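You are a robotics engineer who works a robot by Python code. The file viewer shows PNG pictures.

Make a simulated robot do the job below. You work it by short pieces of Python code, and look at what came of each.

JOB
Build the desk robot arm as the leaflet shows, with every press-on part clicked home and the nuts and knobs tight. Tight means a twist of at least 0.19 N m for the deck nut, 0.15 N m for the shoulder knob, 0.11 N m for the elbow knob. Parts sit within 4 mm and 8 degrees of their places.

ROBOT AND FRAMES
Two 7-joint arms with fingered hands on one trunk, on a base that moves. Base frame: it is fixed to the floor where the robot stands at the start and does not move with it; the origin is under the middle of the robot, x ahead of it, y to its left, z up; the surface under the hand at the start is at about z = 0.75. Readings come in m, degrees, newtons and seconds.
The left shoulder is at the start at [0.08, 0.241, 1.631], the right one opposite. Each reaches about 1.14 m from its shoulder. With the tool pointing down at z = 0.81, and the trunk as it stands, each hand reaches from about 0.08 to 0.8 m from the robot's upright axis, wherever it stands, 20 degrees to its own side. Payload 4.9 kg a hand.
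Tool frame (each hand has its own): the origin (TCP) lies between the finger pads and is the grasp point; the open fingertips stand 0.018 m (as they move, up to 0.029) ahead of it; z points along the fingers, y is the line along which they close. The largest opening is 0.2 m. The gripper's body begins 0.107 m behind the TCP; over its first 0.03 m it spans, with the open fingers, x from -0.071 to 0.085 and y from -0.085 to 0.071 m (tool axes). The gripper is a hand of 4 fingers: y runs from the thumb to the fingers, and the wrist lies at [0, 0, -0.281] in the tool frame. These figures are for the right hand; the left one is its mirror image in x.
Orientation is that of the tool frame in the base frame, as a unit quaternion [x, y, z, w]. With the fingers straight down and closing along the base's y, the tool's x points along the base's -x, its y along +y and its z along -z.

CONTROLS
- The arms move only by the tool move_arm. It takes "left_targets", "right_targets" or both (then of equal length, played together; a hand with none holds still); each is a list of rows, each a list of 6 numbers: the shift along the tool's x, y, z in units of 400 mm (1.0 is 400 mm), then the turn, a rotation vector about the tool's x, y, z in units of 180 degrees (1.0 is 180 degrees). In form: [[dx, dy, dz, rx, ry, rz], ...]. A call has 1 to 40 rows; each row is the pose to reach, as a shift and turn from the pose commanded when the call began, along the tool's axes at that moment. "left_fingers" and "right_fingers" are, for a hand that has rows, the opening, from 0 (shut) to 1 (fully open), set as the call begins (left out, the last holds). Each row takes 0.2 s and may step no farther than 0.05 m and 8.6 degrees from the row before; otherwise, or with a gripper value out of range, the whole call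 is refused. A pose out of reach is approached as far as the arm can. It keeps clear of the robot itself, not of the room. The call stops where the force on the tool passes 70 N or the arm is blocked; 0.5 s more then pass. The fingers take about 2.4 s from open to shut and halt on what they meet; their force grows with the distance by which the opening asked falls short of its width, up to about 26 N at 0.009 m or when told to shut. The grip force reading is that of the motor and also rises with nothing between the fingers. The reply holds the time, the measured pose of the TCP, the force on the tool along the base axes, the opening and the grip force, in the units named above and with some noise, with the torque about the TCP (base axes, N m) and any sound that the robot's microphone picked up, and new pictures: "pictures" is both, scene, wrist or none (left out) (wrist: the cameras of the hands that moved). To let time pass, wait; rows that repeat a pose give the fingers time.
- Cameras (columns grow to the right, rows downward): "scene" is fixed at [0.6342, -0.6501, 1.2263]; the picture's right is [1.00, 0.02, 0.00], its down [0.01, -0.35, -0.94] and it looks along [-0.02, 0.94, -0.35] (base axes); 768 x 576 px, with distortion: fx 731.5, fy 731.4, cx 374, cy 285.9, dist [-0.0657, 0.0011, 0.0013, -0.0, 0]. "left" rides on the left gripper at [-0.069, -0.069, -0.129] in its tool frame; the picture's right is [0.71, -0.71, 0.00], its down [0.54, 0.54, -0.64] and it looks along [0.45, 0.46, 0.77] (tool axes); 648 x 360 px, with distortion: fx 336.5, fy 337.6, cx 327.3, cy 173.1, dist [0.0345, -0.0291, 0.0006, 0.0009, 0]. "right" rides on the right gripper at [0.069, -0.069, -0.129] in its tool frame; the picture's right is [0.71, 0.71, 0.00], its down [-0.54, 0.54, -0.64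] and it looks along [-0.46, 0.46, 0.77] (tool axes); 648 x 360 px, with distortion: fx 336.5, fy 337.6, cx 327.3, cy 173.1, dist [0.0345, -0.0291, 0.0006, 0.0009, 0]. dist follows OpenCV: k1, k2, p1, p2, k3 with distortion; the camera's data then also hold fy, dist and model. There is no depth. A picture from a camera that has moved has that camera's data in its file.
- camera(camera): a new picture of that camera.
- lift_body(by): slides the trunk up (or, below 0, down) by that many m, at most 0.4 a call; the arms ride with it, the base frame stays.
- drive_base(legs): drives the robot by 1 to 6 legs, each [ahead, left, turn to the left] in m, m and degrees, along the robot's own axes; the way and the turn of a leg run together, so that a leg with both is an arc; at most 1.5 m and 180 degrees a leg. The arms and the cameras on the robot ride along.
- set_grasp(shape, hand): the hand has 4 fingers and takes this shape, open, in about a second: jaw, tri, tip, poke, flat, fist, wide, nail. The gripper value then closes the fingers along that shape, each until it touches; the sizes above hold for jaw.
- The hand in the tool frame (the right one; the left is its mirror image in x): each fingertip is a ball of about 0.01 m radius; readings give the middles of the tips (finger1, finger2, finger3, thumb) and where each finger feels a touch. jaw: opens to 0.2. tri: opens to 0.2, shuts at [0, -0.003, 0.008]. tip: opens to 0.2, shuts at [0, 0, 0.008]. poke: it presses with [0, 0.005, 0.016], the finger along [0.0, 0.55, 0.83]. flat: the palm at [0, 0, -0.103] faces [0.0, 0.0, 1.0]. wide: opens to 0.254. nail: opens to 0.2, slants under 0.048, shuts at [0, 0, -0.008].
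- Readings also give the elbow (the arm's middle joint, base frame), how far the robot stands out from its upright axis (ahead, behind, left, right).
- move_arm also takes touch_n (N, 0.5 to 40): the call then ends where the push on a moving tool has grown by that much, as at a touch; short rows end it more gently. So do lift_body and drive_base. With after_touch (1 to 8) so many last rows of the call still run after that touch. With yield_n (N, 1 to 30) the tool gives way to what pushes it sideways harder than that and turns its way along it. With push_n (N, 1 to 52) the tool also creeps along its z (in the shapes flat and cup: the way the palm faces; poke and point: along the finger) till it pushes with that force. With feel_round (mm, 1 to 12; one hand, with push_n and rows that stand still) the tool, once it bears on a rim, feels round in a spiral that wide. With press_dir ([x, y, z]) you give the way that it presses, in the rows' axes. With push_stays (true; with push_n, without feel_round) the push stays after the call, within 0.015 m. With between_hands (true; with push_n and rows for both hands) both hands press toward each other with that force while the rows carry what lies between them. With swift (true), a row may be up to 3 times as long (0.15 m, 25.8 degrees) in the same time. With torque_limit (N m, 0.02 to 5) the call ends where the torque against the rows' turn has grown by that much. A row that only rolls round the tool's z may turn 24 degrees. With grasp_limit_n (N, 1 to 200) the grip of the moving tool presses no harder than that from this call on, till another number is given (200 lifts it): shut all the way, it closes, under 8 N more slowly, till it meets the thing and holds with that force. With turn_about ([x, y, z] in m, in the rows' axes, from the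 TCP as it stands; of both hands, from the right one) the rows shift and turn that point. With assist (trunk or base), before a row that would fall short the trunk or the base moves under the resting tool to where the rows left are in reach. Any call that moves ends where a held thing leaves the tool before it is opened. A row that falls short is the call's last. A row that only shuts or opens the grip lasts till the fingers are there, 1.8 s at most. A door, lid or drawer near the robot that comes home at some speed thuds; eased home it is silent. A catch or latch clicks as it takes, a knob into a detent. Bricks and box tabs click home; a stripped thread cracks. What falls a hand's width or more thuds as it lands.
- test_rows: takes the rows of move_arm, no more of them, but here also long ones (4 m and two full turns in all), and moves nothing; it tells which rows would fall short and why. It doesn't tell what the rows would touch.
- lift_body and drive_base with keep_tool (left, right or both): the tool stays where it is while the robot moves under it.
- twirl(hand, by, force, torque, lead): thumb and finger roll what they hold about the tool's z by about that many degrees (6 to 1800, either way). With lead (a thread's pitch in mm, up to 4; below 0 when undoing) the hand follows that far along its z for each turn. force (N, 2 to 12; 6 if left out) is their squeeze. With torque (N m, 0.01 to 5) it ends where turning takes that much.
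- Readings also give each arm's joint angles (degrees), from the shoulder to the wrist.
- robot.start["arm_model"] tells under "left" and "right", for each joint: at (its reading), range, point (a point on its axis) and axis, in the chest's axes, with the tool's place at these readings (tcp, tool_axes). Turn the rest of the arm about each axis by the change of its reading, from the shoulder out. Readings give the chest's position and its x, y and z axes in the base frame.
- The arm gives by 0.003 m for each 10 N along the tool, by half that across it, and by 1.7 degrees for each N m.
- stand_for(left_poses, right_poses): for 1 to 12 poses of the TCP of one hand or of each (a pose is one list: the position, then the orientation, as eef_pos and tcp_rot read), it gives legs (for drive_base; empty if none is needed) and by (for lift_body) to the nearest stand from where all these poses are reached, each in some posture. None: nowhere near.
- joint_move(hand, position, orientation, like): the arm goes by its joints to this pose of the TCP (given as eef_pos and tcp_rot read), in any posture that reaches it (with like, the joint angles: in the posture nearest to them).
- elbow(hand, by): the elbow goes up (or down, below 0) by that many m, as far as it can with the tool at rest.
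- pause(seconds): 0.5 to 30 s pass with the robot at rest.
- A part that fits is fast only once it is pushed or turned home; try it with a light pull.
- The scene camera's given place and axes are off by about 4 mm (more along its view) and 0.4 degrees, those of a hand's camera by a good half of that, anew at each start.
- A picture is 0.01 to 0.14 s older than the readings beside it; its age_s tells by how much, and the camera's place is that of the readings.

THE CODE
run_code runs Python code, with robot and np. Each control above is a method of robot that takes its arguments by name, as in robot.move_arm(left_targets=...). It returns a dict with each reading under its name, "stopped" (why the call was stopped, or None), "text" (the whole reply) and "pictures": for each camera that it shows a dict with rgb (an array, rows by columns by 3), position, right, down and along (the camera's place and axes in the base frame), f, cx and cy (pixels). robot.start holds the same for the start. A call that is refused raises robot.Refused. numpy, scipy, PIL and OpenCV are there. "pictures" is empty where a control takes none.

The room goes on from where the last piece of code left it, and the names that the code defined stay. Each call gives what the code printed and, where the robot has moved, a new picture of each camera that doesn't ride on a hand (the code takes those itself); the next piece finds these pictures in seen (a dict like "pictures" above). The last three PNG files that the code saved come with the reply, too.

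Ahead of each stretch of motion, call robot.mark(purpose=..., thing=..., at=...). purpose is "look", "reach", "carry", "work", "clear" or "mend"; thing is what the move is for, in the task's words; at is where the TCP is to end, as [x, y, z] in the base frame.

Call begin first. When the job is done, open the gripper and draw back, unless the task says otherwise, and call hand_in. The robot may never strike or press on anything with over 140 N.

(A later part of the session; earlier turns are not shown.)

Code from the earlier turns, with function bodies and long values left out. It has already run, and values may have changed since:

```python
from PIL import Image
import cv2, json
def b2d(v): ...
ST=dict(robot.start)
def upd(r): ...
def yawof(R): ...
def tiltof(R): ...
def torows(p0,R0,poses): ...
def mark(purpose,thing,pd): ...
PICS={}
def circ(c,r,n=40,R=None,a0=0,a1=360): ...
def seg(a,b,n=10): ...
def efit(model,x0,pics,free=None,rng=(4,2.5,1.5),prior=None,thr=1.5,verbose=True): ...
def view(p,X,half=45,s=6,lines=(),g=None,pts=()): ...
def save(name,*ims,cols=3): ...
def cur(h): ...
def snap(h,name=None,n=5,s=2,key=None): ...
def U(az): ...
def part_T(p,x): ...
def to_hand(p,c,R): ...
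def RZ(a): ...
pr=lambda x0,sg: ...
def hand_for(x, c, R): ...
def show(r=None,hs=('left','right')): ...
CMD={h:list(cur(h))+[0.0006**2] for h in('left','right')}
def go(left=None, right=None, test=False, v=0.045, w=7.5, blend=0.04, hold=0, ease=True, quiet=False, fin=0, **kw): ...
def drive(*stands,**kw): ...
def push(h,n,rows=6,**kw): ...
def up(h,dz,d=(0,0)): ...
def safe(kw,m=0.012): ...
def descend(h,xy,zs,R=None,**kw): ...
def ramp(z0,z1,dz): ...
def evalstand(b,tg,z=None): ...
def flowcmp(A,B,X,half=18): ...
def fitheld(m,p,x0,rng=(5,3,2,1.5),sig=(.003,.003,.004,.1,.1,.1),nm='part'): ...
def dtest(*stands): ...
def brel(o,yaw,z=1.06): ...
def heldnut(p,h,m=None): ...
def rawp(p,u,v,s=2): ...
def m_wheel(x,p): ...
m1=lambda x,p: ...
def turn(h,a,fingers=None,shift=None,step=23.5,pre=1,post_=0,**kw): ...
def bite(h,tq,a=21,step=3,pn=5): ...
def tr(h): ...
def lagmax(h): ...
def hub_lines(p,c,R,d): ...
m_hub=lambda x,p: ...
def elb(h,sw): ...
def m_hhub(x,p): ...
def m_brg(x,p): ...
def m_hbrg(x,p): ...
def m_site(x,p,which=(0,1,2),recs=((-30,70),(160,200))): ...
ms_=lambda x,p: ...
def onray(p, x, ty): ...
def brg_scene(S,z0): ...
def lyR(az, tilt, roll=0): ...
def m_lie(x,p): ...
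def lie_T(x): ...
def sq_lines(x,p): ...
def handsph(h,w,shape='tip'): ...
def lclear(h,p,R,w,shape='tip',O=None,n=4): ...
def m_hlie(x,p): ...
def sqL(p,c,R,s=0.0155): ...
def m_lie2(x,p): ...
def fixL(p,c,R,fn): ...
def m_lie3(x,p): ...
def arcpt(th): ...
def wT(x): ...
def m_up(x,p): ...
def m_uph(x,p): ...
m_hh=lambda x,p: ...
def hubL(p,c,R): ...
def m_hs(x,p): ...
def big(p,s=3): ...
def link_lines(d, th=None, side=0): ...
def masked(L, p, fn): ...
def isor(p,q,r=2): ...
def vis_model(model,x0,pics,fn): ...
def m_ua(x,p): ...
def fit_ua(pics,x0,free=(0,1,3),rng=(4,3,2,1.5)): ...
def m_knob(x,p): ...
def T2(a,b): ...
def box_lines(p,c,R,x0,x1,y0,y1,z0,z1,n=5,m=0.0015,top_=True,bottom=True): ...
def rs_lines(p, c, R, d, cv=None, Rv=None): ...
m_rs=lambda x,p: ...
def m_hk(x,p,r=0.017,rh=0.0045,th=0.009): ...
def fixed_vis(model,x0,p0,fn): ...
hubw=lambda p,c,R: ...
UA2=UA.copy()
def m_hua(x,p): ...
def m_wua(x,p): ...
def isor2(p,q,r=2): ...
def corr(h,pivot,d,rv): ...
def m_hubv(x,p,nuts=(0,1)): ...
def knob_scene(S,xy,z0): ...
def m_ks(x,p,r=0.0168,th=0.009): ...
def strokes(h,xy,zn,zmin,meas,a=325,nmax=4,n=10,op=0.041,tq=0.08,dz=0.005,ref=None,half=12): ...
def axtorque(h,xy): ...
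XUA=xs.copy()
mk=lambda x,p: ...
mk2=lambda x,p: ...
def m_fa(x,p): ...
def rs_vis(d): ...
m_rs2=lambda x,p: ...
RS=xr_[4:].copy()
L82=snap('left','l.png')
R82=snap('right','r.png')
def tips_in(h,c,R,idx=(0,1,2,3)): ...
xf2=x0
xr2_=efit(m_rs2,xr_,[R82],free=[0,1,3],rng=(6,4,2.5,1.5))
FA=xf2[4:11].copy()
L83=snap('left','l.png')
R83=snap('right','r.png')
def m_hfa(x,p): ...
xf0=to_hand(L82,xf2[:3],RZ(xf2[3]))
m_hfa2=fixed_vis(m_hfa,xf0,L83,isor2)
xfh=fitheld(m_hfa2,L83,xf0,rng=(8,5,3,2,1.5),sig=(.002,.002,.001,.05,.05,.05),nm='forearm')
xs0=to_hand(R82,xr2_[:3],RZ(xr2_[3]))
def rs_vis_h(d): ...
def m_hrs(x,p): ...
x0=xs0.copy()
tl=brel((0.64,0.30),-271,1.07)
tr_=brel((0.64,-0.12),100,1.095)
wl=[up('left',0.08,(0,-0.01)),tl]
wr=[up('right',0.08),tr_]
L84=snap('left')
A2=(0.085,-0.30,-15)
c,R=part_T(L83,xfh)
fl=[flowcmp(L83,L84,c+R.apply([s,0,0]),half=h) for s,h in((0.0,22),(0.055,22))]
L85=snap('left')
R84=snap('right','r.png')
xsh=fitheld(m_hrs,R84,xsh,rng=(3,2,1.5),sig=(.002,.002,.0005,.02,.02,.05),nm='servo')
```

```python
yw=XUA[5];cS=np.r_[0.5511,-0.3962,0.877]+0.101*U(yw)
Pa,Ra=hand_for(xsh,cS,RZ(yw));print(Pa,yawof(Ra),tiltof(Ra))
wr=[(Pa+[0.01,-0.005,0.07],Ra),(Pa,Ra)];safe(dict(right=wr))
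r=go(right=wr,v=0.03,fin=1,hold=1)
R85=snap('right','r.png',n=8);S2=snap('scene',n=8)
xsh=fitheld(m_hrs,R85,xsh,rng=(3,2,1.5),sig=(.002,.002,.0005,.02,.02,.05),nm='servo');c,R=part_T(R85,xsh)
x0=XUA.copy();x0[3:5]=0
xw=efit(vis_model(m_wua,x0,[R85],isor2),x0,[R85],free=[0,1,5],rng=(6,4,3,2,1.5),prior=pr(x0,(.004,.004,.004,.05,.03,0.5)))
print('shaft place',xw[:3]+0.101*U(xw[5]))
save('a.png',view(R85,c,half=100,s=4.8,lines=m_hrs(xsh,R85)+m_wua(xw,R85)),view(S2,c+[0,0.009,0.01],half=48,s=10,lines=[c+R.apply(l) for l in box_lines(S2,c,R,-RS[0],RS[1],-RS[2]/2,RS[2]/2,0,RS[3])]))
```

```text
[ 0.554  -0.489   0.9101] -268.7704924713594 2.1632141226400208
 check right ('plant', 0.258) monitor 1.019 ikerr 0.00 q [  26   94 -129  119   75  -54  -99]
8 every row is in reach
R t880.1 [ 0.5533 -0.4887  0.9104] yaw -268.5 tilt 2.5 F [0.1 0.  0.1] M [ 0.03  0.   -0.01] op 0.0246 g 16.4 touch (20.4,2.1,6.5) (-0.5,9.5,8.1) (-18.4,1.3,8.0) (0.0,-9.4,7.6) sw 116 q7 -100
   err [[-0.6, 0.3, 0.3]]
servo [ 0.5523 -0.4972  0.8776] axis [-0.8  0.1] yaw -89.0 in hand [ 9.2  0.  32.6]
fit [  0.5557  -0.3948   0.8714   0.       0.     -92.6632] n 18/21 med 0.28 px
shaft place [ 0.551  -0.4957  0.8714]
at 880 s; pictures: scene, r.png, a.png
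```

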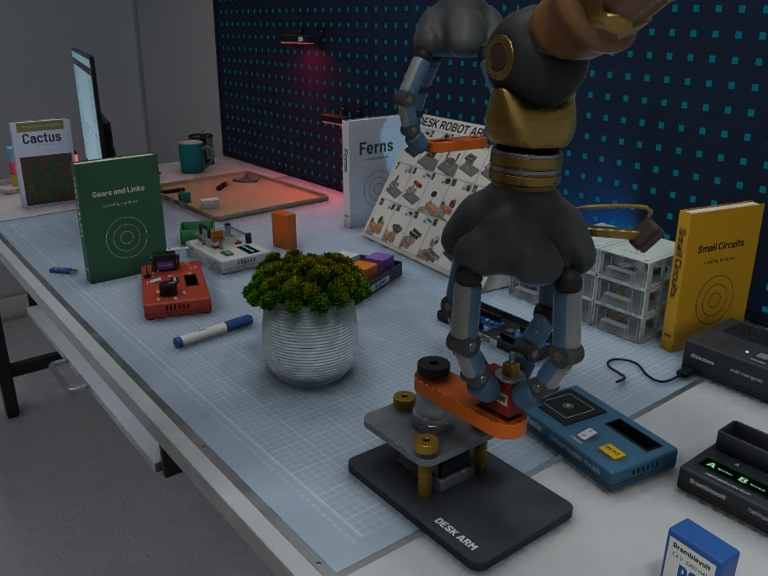

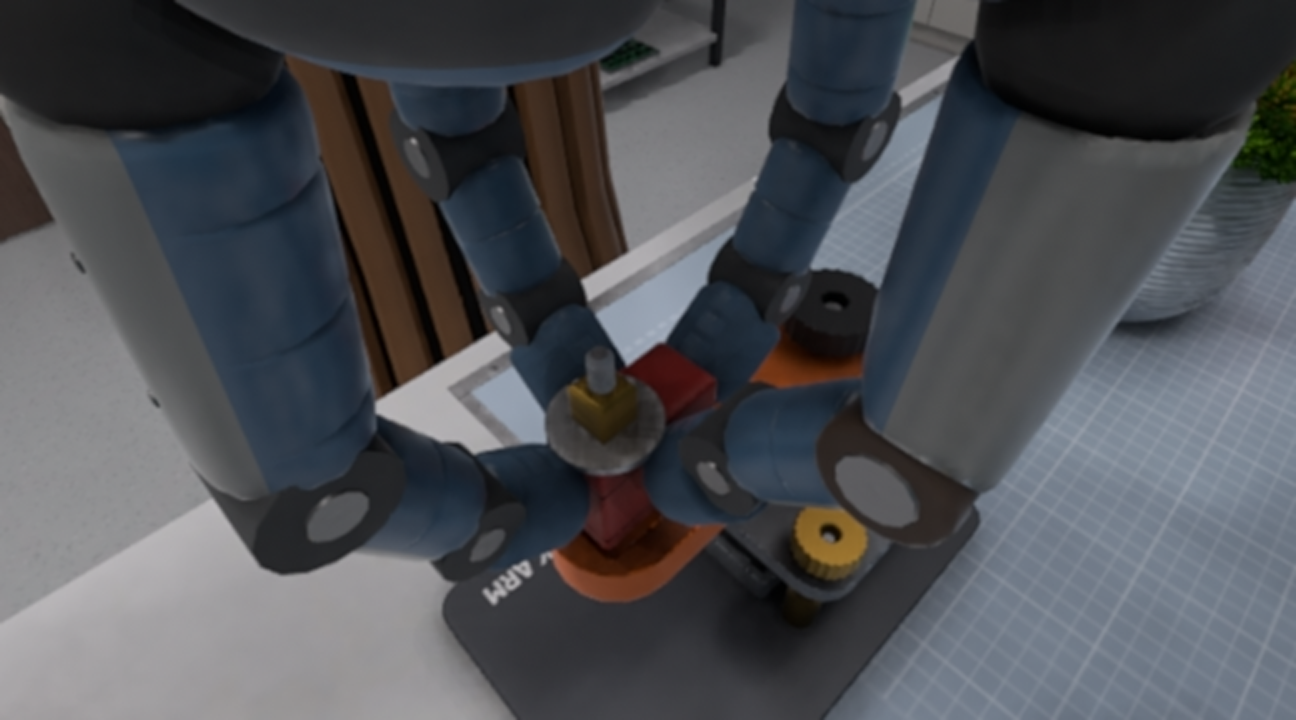

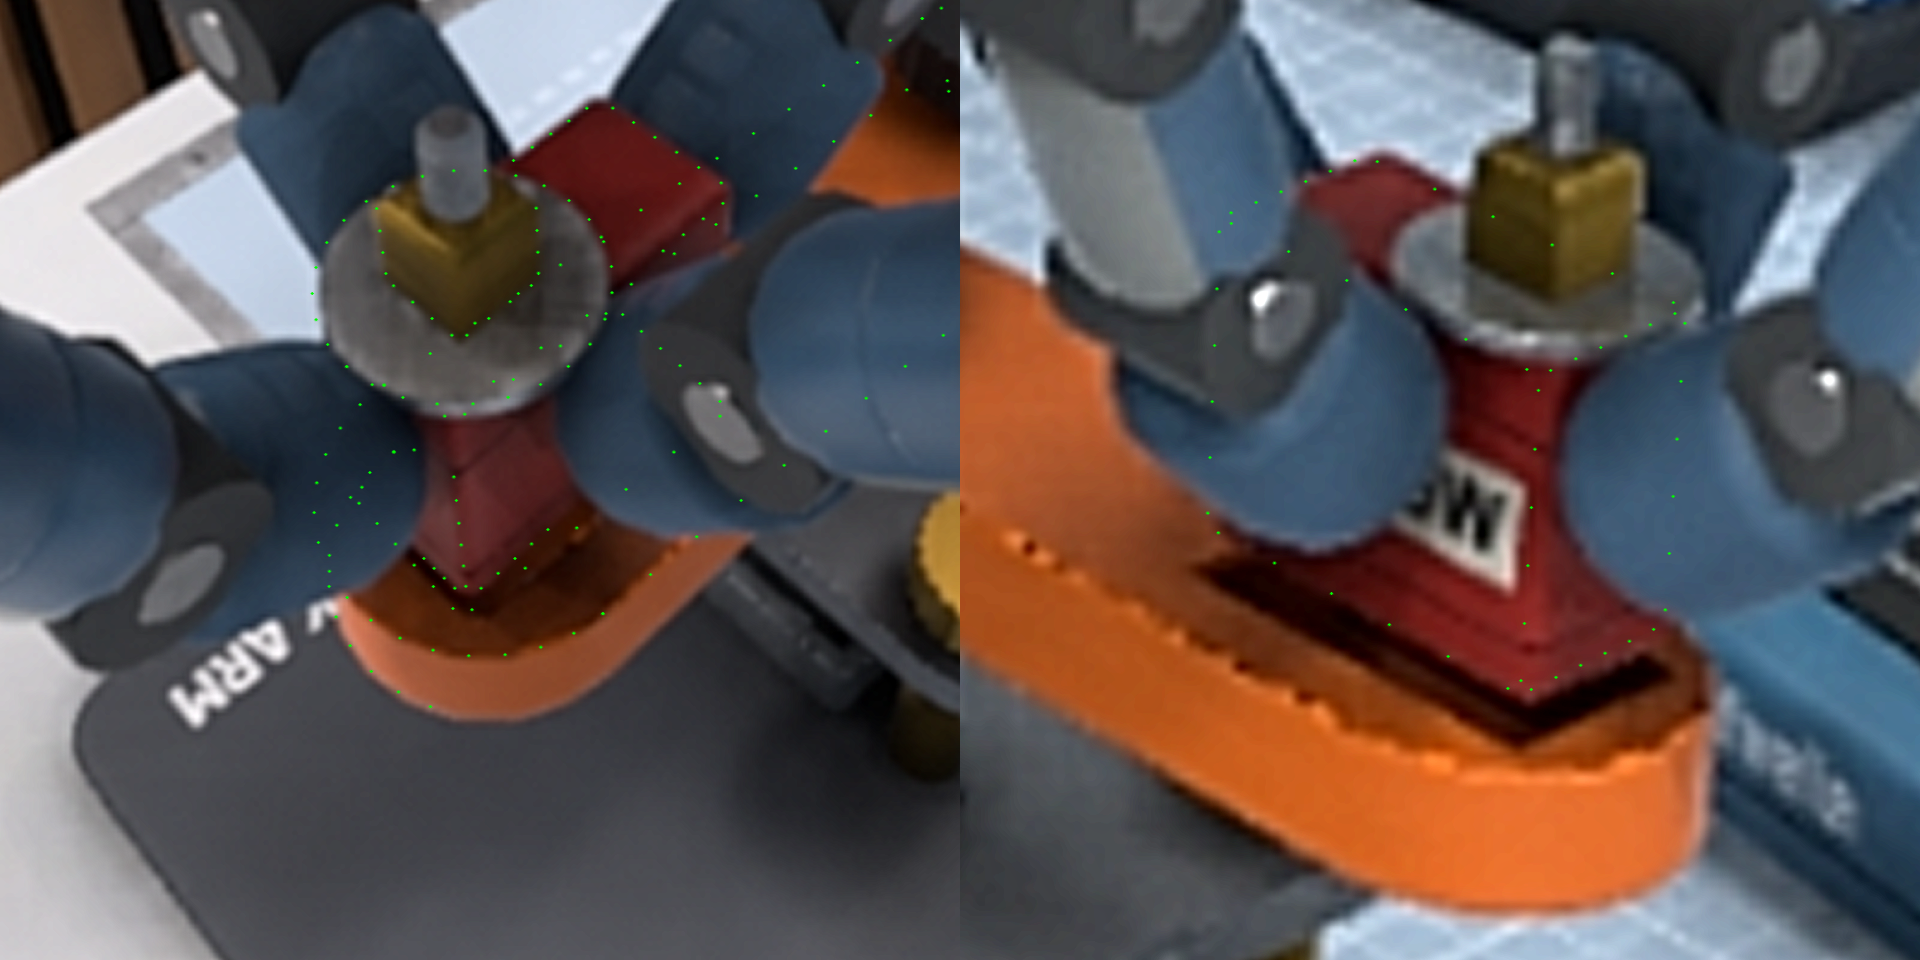

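```python
p=CMD['right'][0];xy=p[:2]+[-0.0004,0.0012];z0=cur('right')[0][2]
r=descend('right',xy,[p[2]-0.001,p[2]-0.003]+ramp(p[2]-0.003,p[2]-0.020,0.0014),touch_n=3.5)
print('servo bottom',cur('right')[0][2]-0.0328)
R86=snap('right',n=5);S2=snap('scene',n=5)
save('a.png',view(R86,c,half=100,s=4.8),view(S2,c+[0,0.009,0.0],half=48,s=10))
```

```text
STOPPED: stopped in row 6 (right hand): the force on the tool changed by as much as was asked; the commanded pose now lies on the row's line, as far along as the tool got
R t881.7 [ 0.5504 -0.4861  0.9054] yaw -268.4 tilt 2.5 F [ 0.  -0.3  0.2] M [-0.03 -0.02 -0.02] op 0.0246 g 15.7 touch (21.0,1.4,6.9) (0.2,10.1,8.2) (-19.1,2.0,6.2) (0.4,-10.5,7.4) sw 115 q7 -100
servo bottom 0.8726254290507881
at 882 s; pictures: scene, a.png
```

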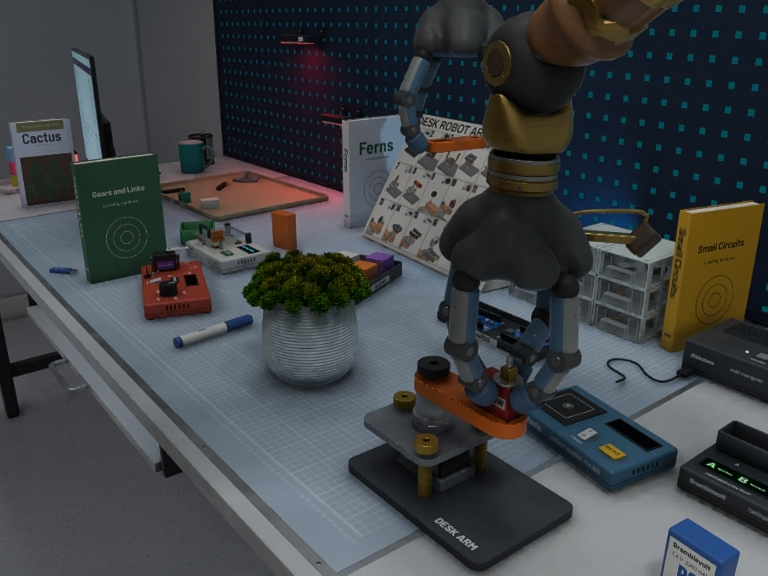

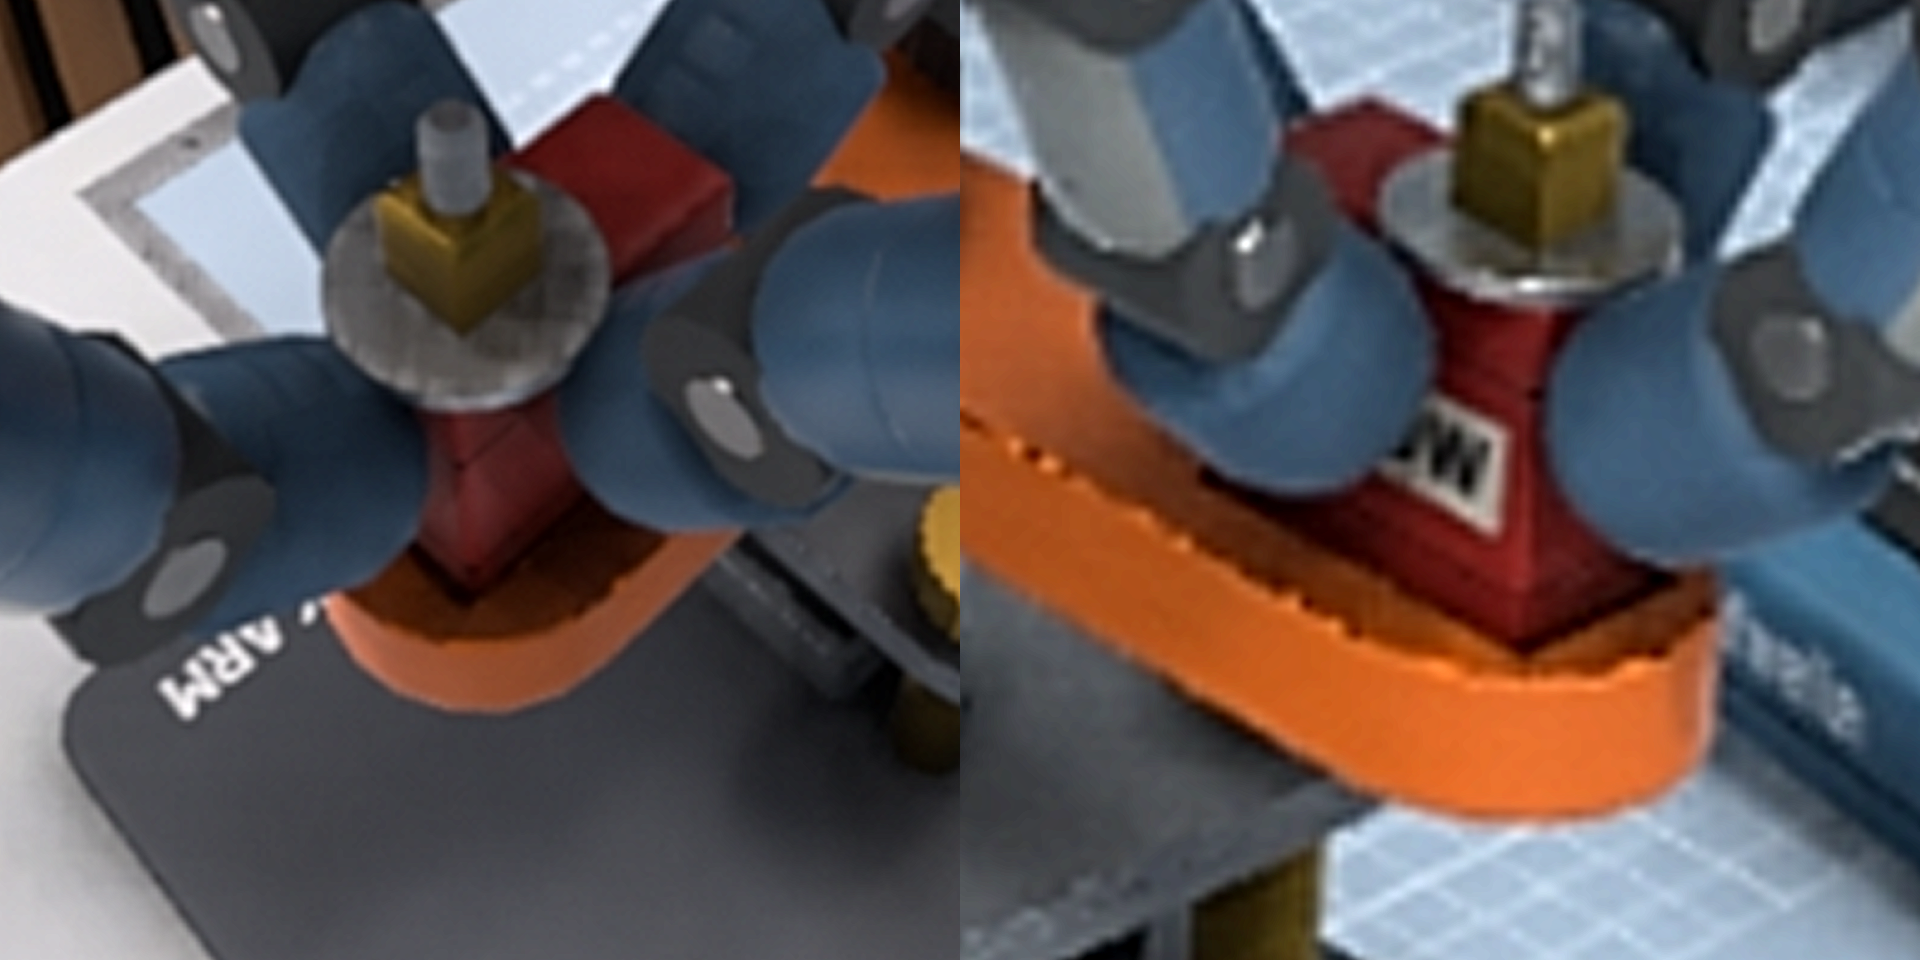

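```python
import inspect
import re
S=snap('scene','s.png');Rn=snap('right','r.png');Ln=snap('left','l.png')
show(robot.pause(seconds=0.5) if False else None) if False else None
print(cur('right')[0],CMD['right'][0],b2d(ST['right_force']))
```

```text
[ 0.5504 -0.4861  0.9054] [ 0.5531 -0.4876  0.9054] [ 0.0328 -0.2809  0.2   ]
at 882 s; pictures: s.png, r.png, l.png
```

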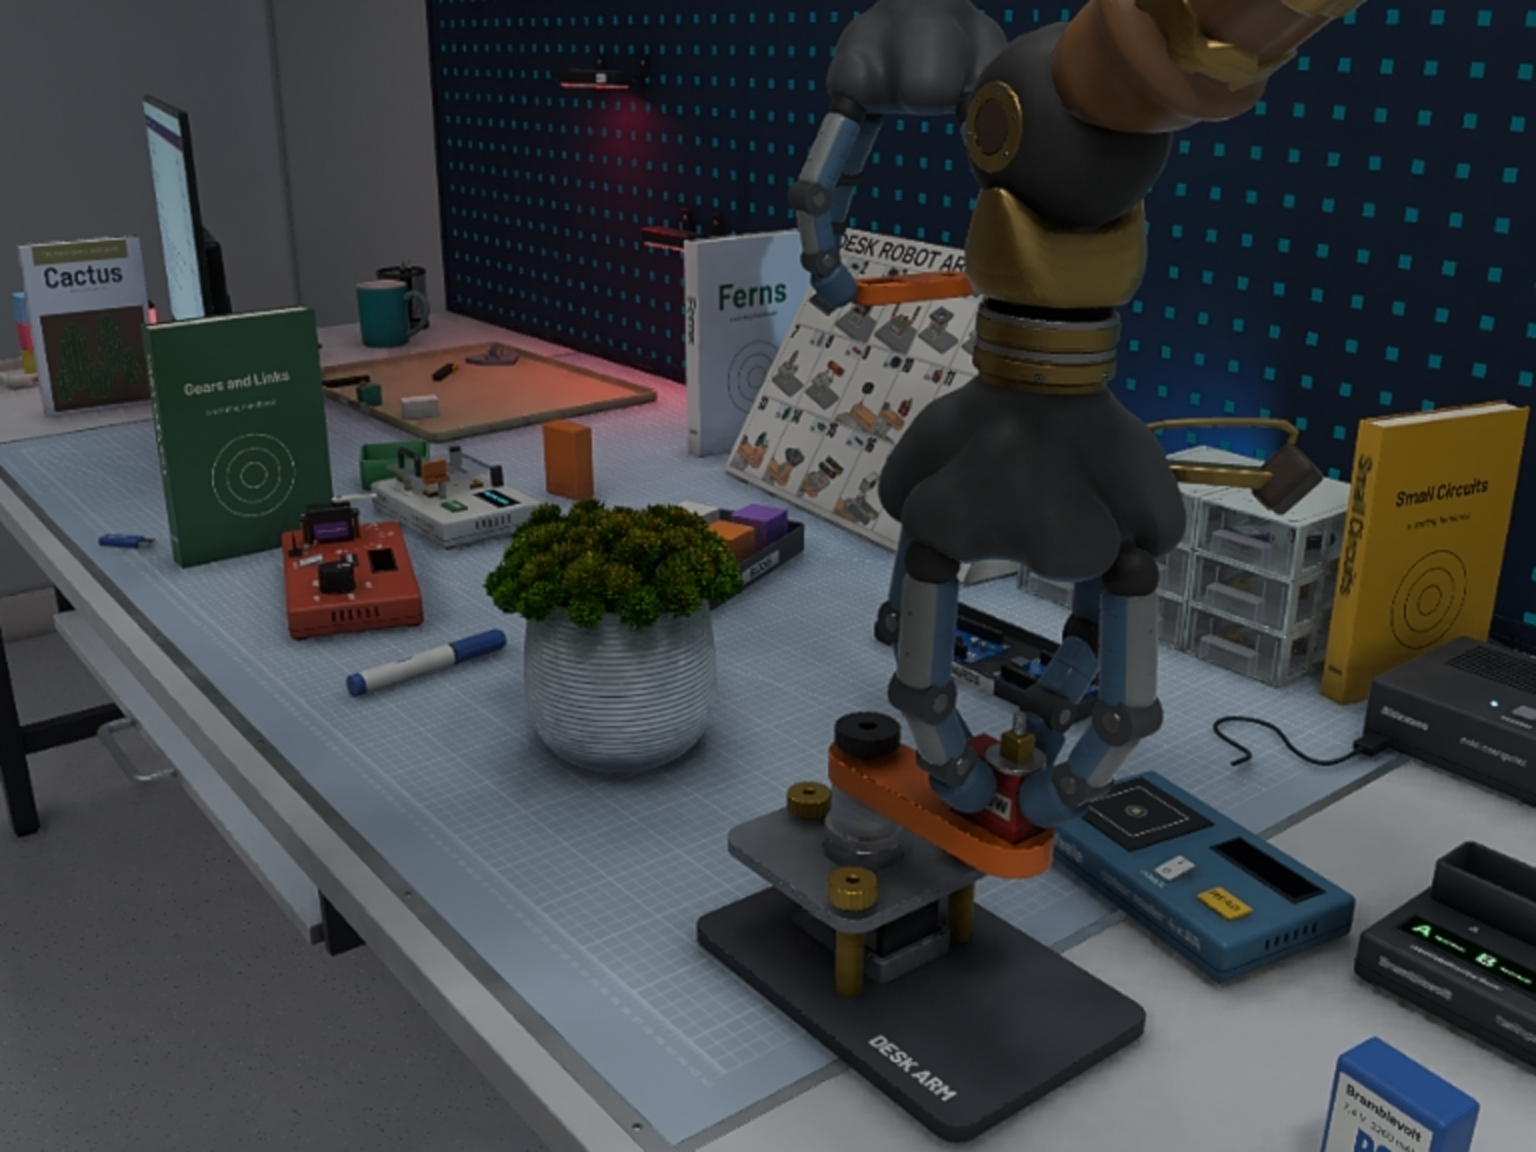

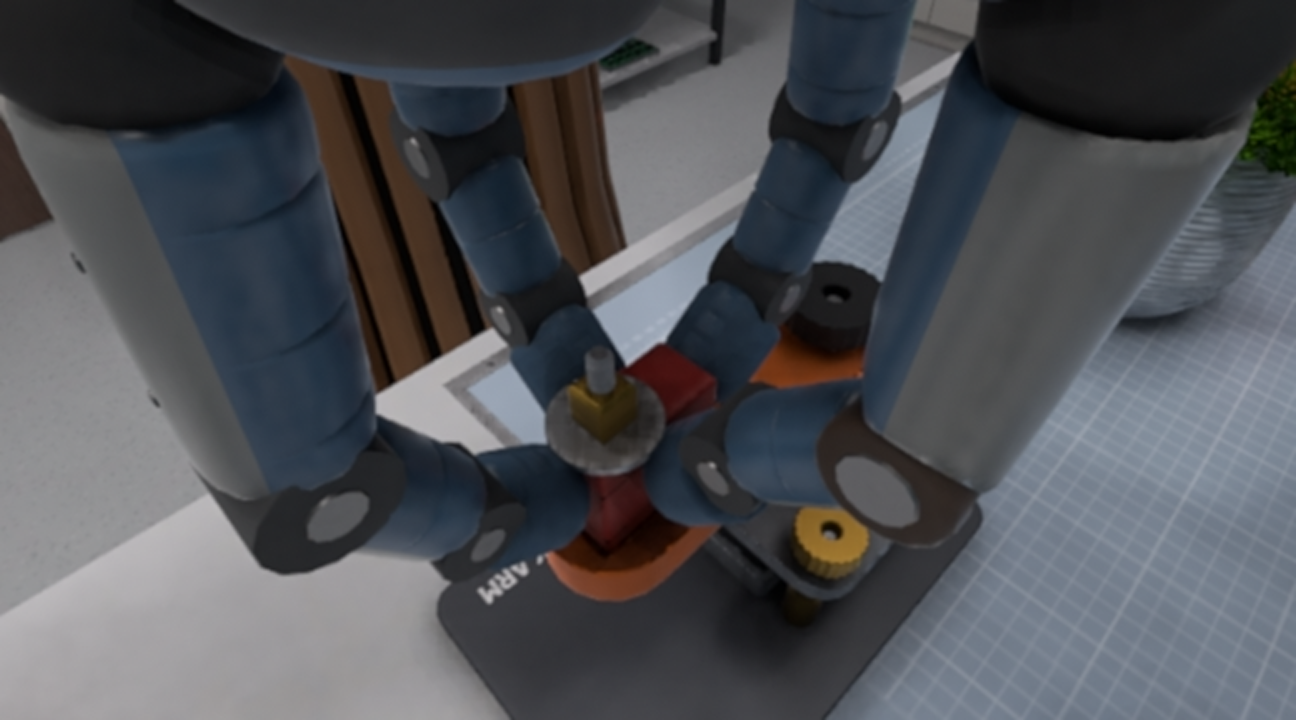

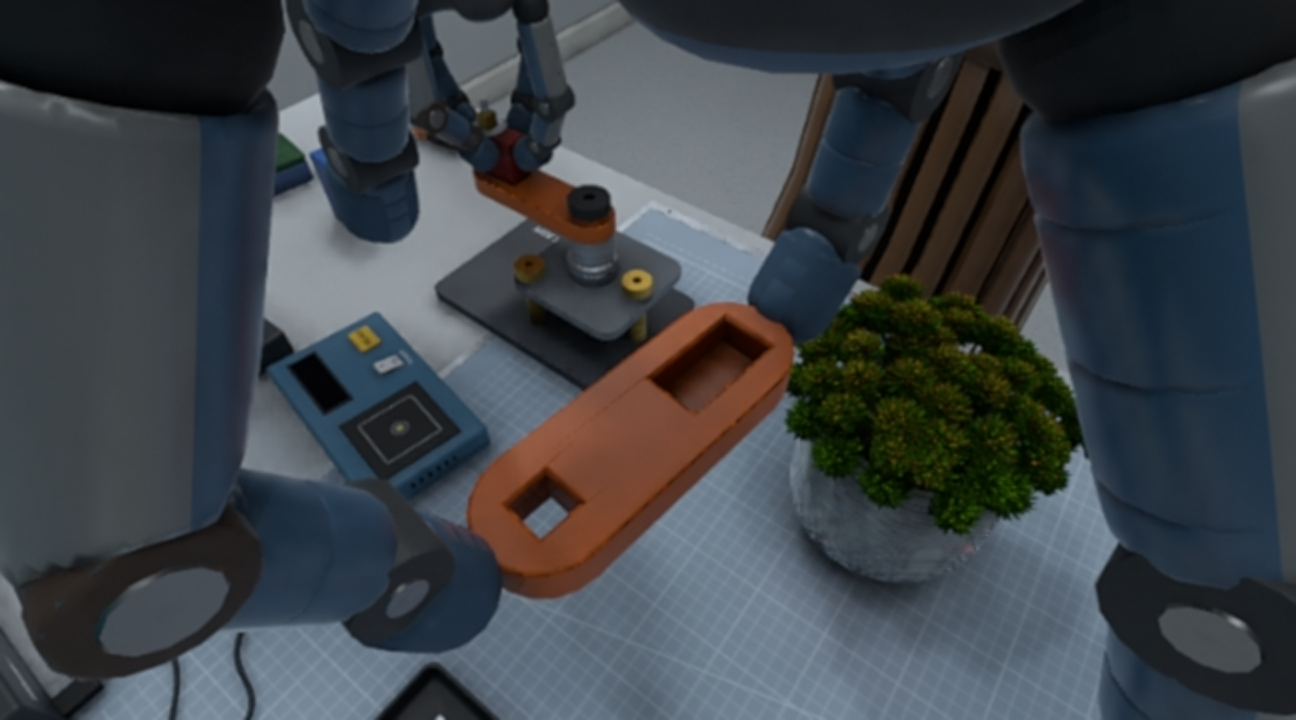

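```python
S=snap('scene',n=12);Rn=snap('right',n=12);Ln=snap('left',n=12)
x=fitheld(m_hrs,Rn,xsh,nm='servo')
c,R=part_T(Rn,x);cu,Ru=wT(XUA)
print('servo origin in arm frame',(Ru.inv().apply(c-cu)*1e3).round(1), (Ru.inv()*R).as_euler('ZYX',degrees=True))
print(UA2)
P0=np.array([0.552,-0.497,0.875])
ims=[view(S,P0,36,9),view(Rn,P0+[0,-0.005,0],54,6),view(Ln,P0+[0,0.01,0],27,12)]
ims+=[view(S,P0,36,9,lines=m_wua(XUA,S)+m_hrs(x,Rn)),view(Rn,P0+[0,-0.005,0],54,6,lines=m_wua(XUA,Rn)+m_hrs(x,Rn)),view(Ln,P0+[0,0.01,0],27,12,lines=m_wua(XUA,Ln)+m_hrs(x,Rn))]
save('a.png',*ims)
```

```text
servo [ 0.5496 -0.4944  0.8729] axis [-0.9 -0.4] yaw -89.1 in hand [ 9.  -0.2 32.4]
servo origin in arm frame [98.2 -2.7  0.9] [0.2014 0.6539 1.3058]
[0.0201 0.     0.1006 0.018  0.0712 0.1127 0.0205]
at 882 s; pictures: a.png
```

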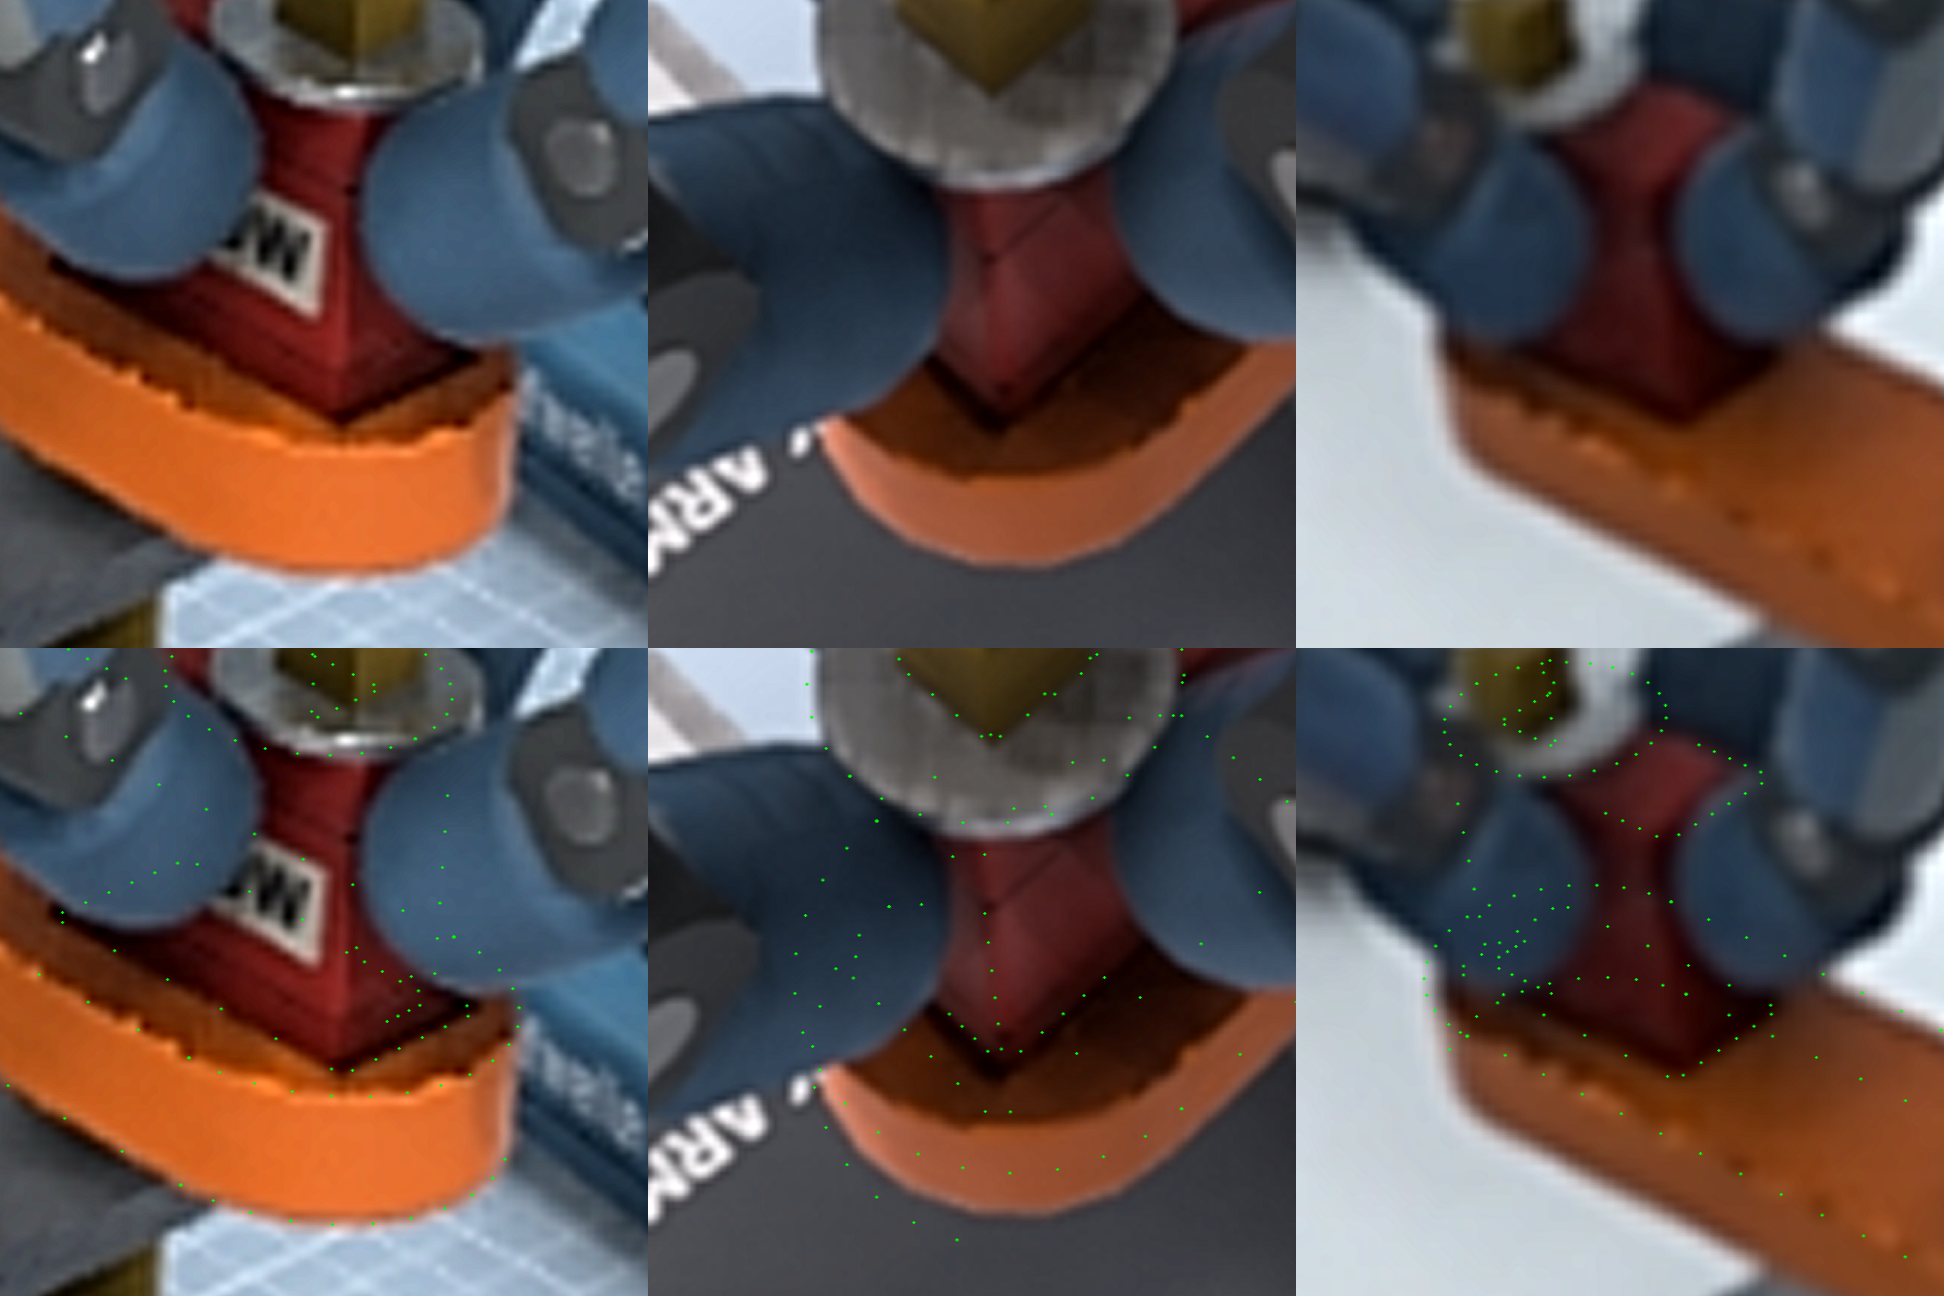

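```python
mark('carry','red elbow servo into the upper arm pocket',[0.5513,-0.4873,0.895])
p,R=CMD['right'][:2]
pd=[float(x) for x in R.inv().apply([0,0,-1])]
poses=[(p+np.array([0.0009,-0.0013,0])*t,R) for t in (0.33,0.66,1,1,1,1,1)]
r=upd(robot.move_arm(right_targets=torows(p,R,poses),push_n=3,press_dir=pd));show(r,('right',))
print(cur('right')[0],b2d(ST['right_force']))
S=snap('scene',n=8);Rn=snap('right',n=8)
save('a.png',view(S,P0,36,9),view(Rn,P0+[0,-0.005,0],54,6))
```

```text
R t883.3 [ 0.5526 -0.4883  0.9017] yaw -268.5 tilt 2.6 F [0.3 2.7 0.4] M [ 0.06  0.06 -0.04] op 0.0246 g 16.3 touch (21.2,2.3,7.2) (-0.1,10.0,8.5) (-19.0,2.1,7.5) (-0.4,-9.7,6.7) sw 115 q7 -100
[ 0.5526 -0.4883  0.9017] [0.515  2.9077 1.3   ]
at 883 s; pictures: scene, a.png
```

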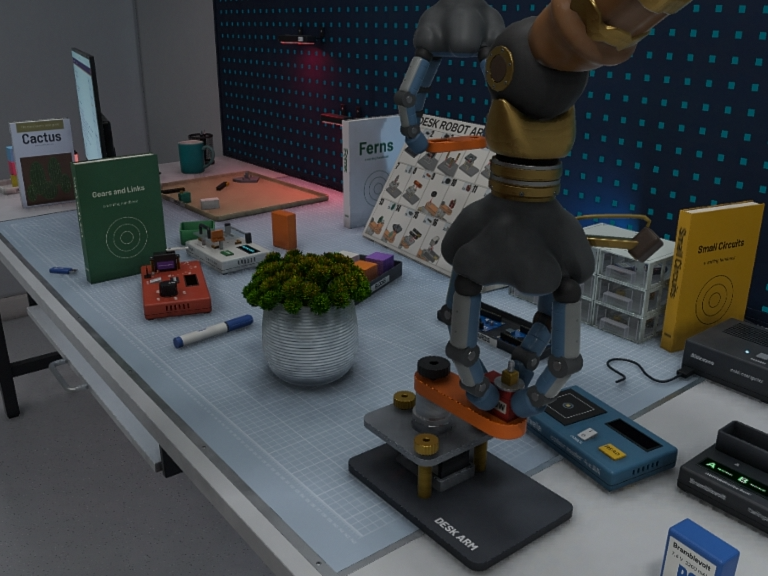

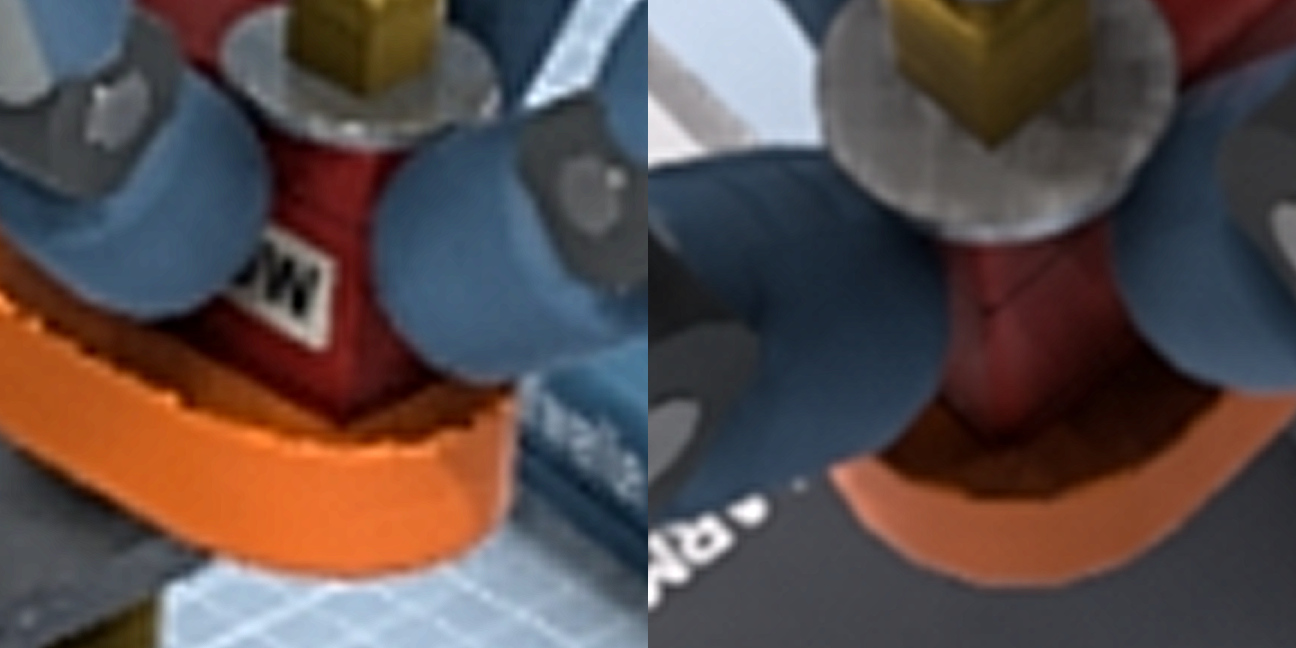

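```python
mark('work','press the red elbow servo home',[0.5523,-0.488,0.895])
r=push('right',12,rows=7)
print(r['text'][:200] if 'heard' in r['text'] else 'no sound', r.get('heard'))
S=snap('scene',n=8);Rn=snap('right',n=8)
save('a.png',view(S,P0,36,9),view(Rn,P0+[0,-0.005,0],54,6))
```

```text
* heard : snap
R t884.9 [ 0.5539 -0.4865  0.8929] yaw -268.5 tilt 2.4 F [0.8 2.8 4.4] M [-0.07 -0.07 -0.04] op 0.0239 g 16.2 touch (21.2,1.9,7.8) (-0.8,11.3,7.7) (-18.6,1.4,6.8) (0.6,-9.0,6.8) sw 115 q7 -100
   F now [ 1.   2.2 10.5]
t: 884.9
left_eef_pos: [0.7221, 0.366, 1.0672]
left_tcp_rot: [0.87, -0.493, -0.002, 0.001]
left_force: [-0.1, -0.2, -1.0]
left_mean force: [-0.01, -0.05, -0.18]
left_moment: [0.0, -0.01, 0.0]
left_ope snap
at 885 s; pictures: scene, a.png
```

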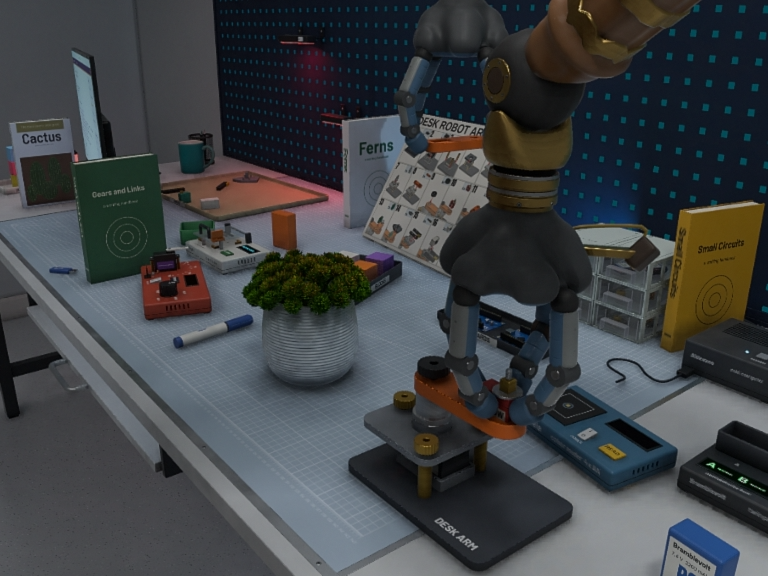

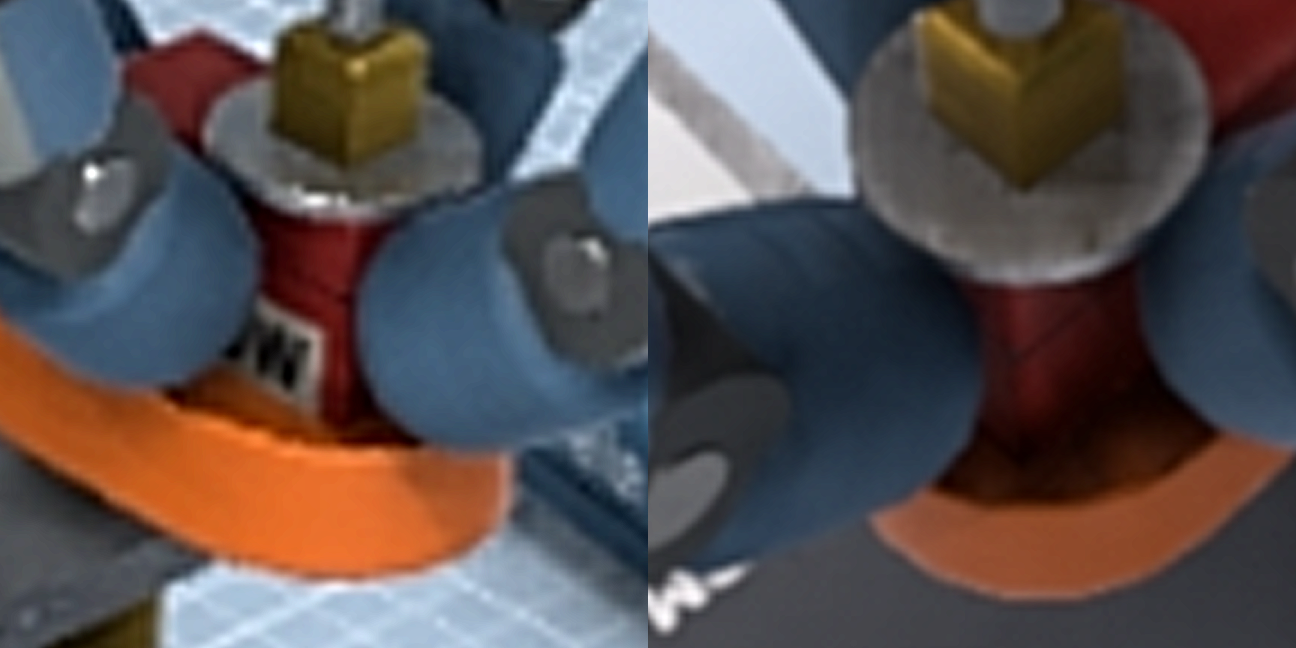

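```python
for k in ['L3','L4']:
    p=PICS[k];im=cv2.resize(p['rgb'],None,fx=3,fy=3,interpolation=cv2.INTER_CUBIC)[::-1,::-1]
    Image.fromarray(np.ascontiguousarray(im)).save(k+'.png')
```

```text
at 885 s; pictures: L3.png, L4.png
```

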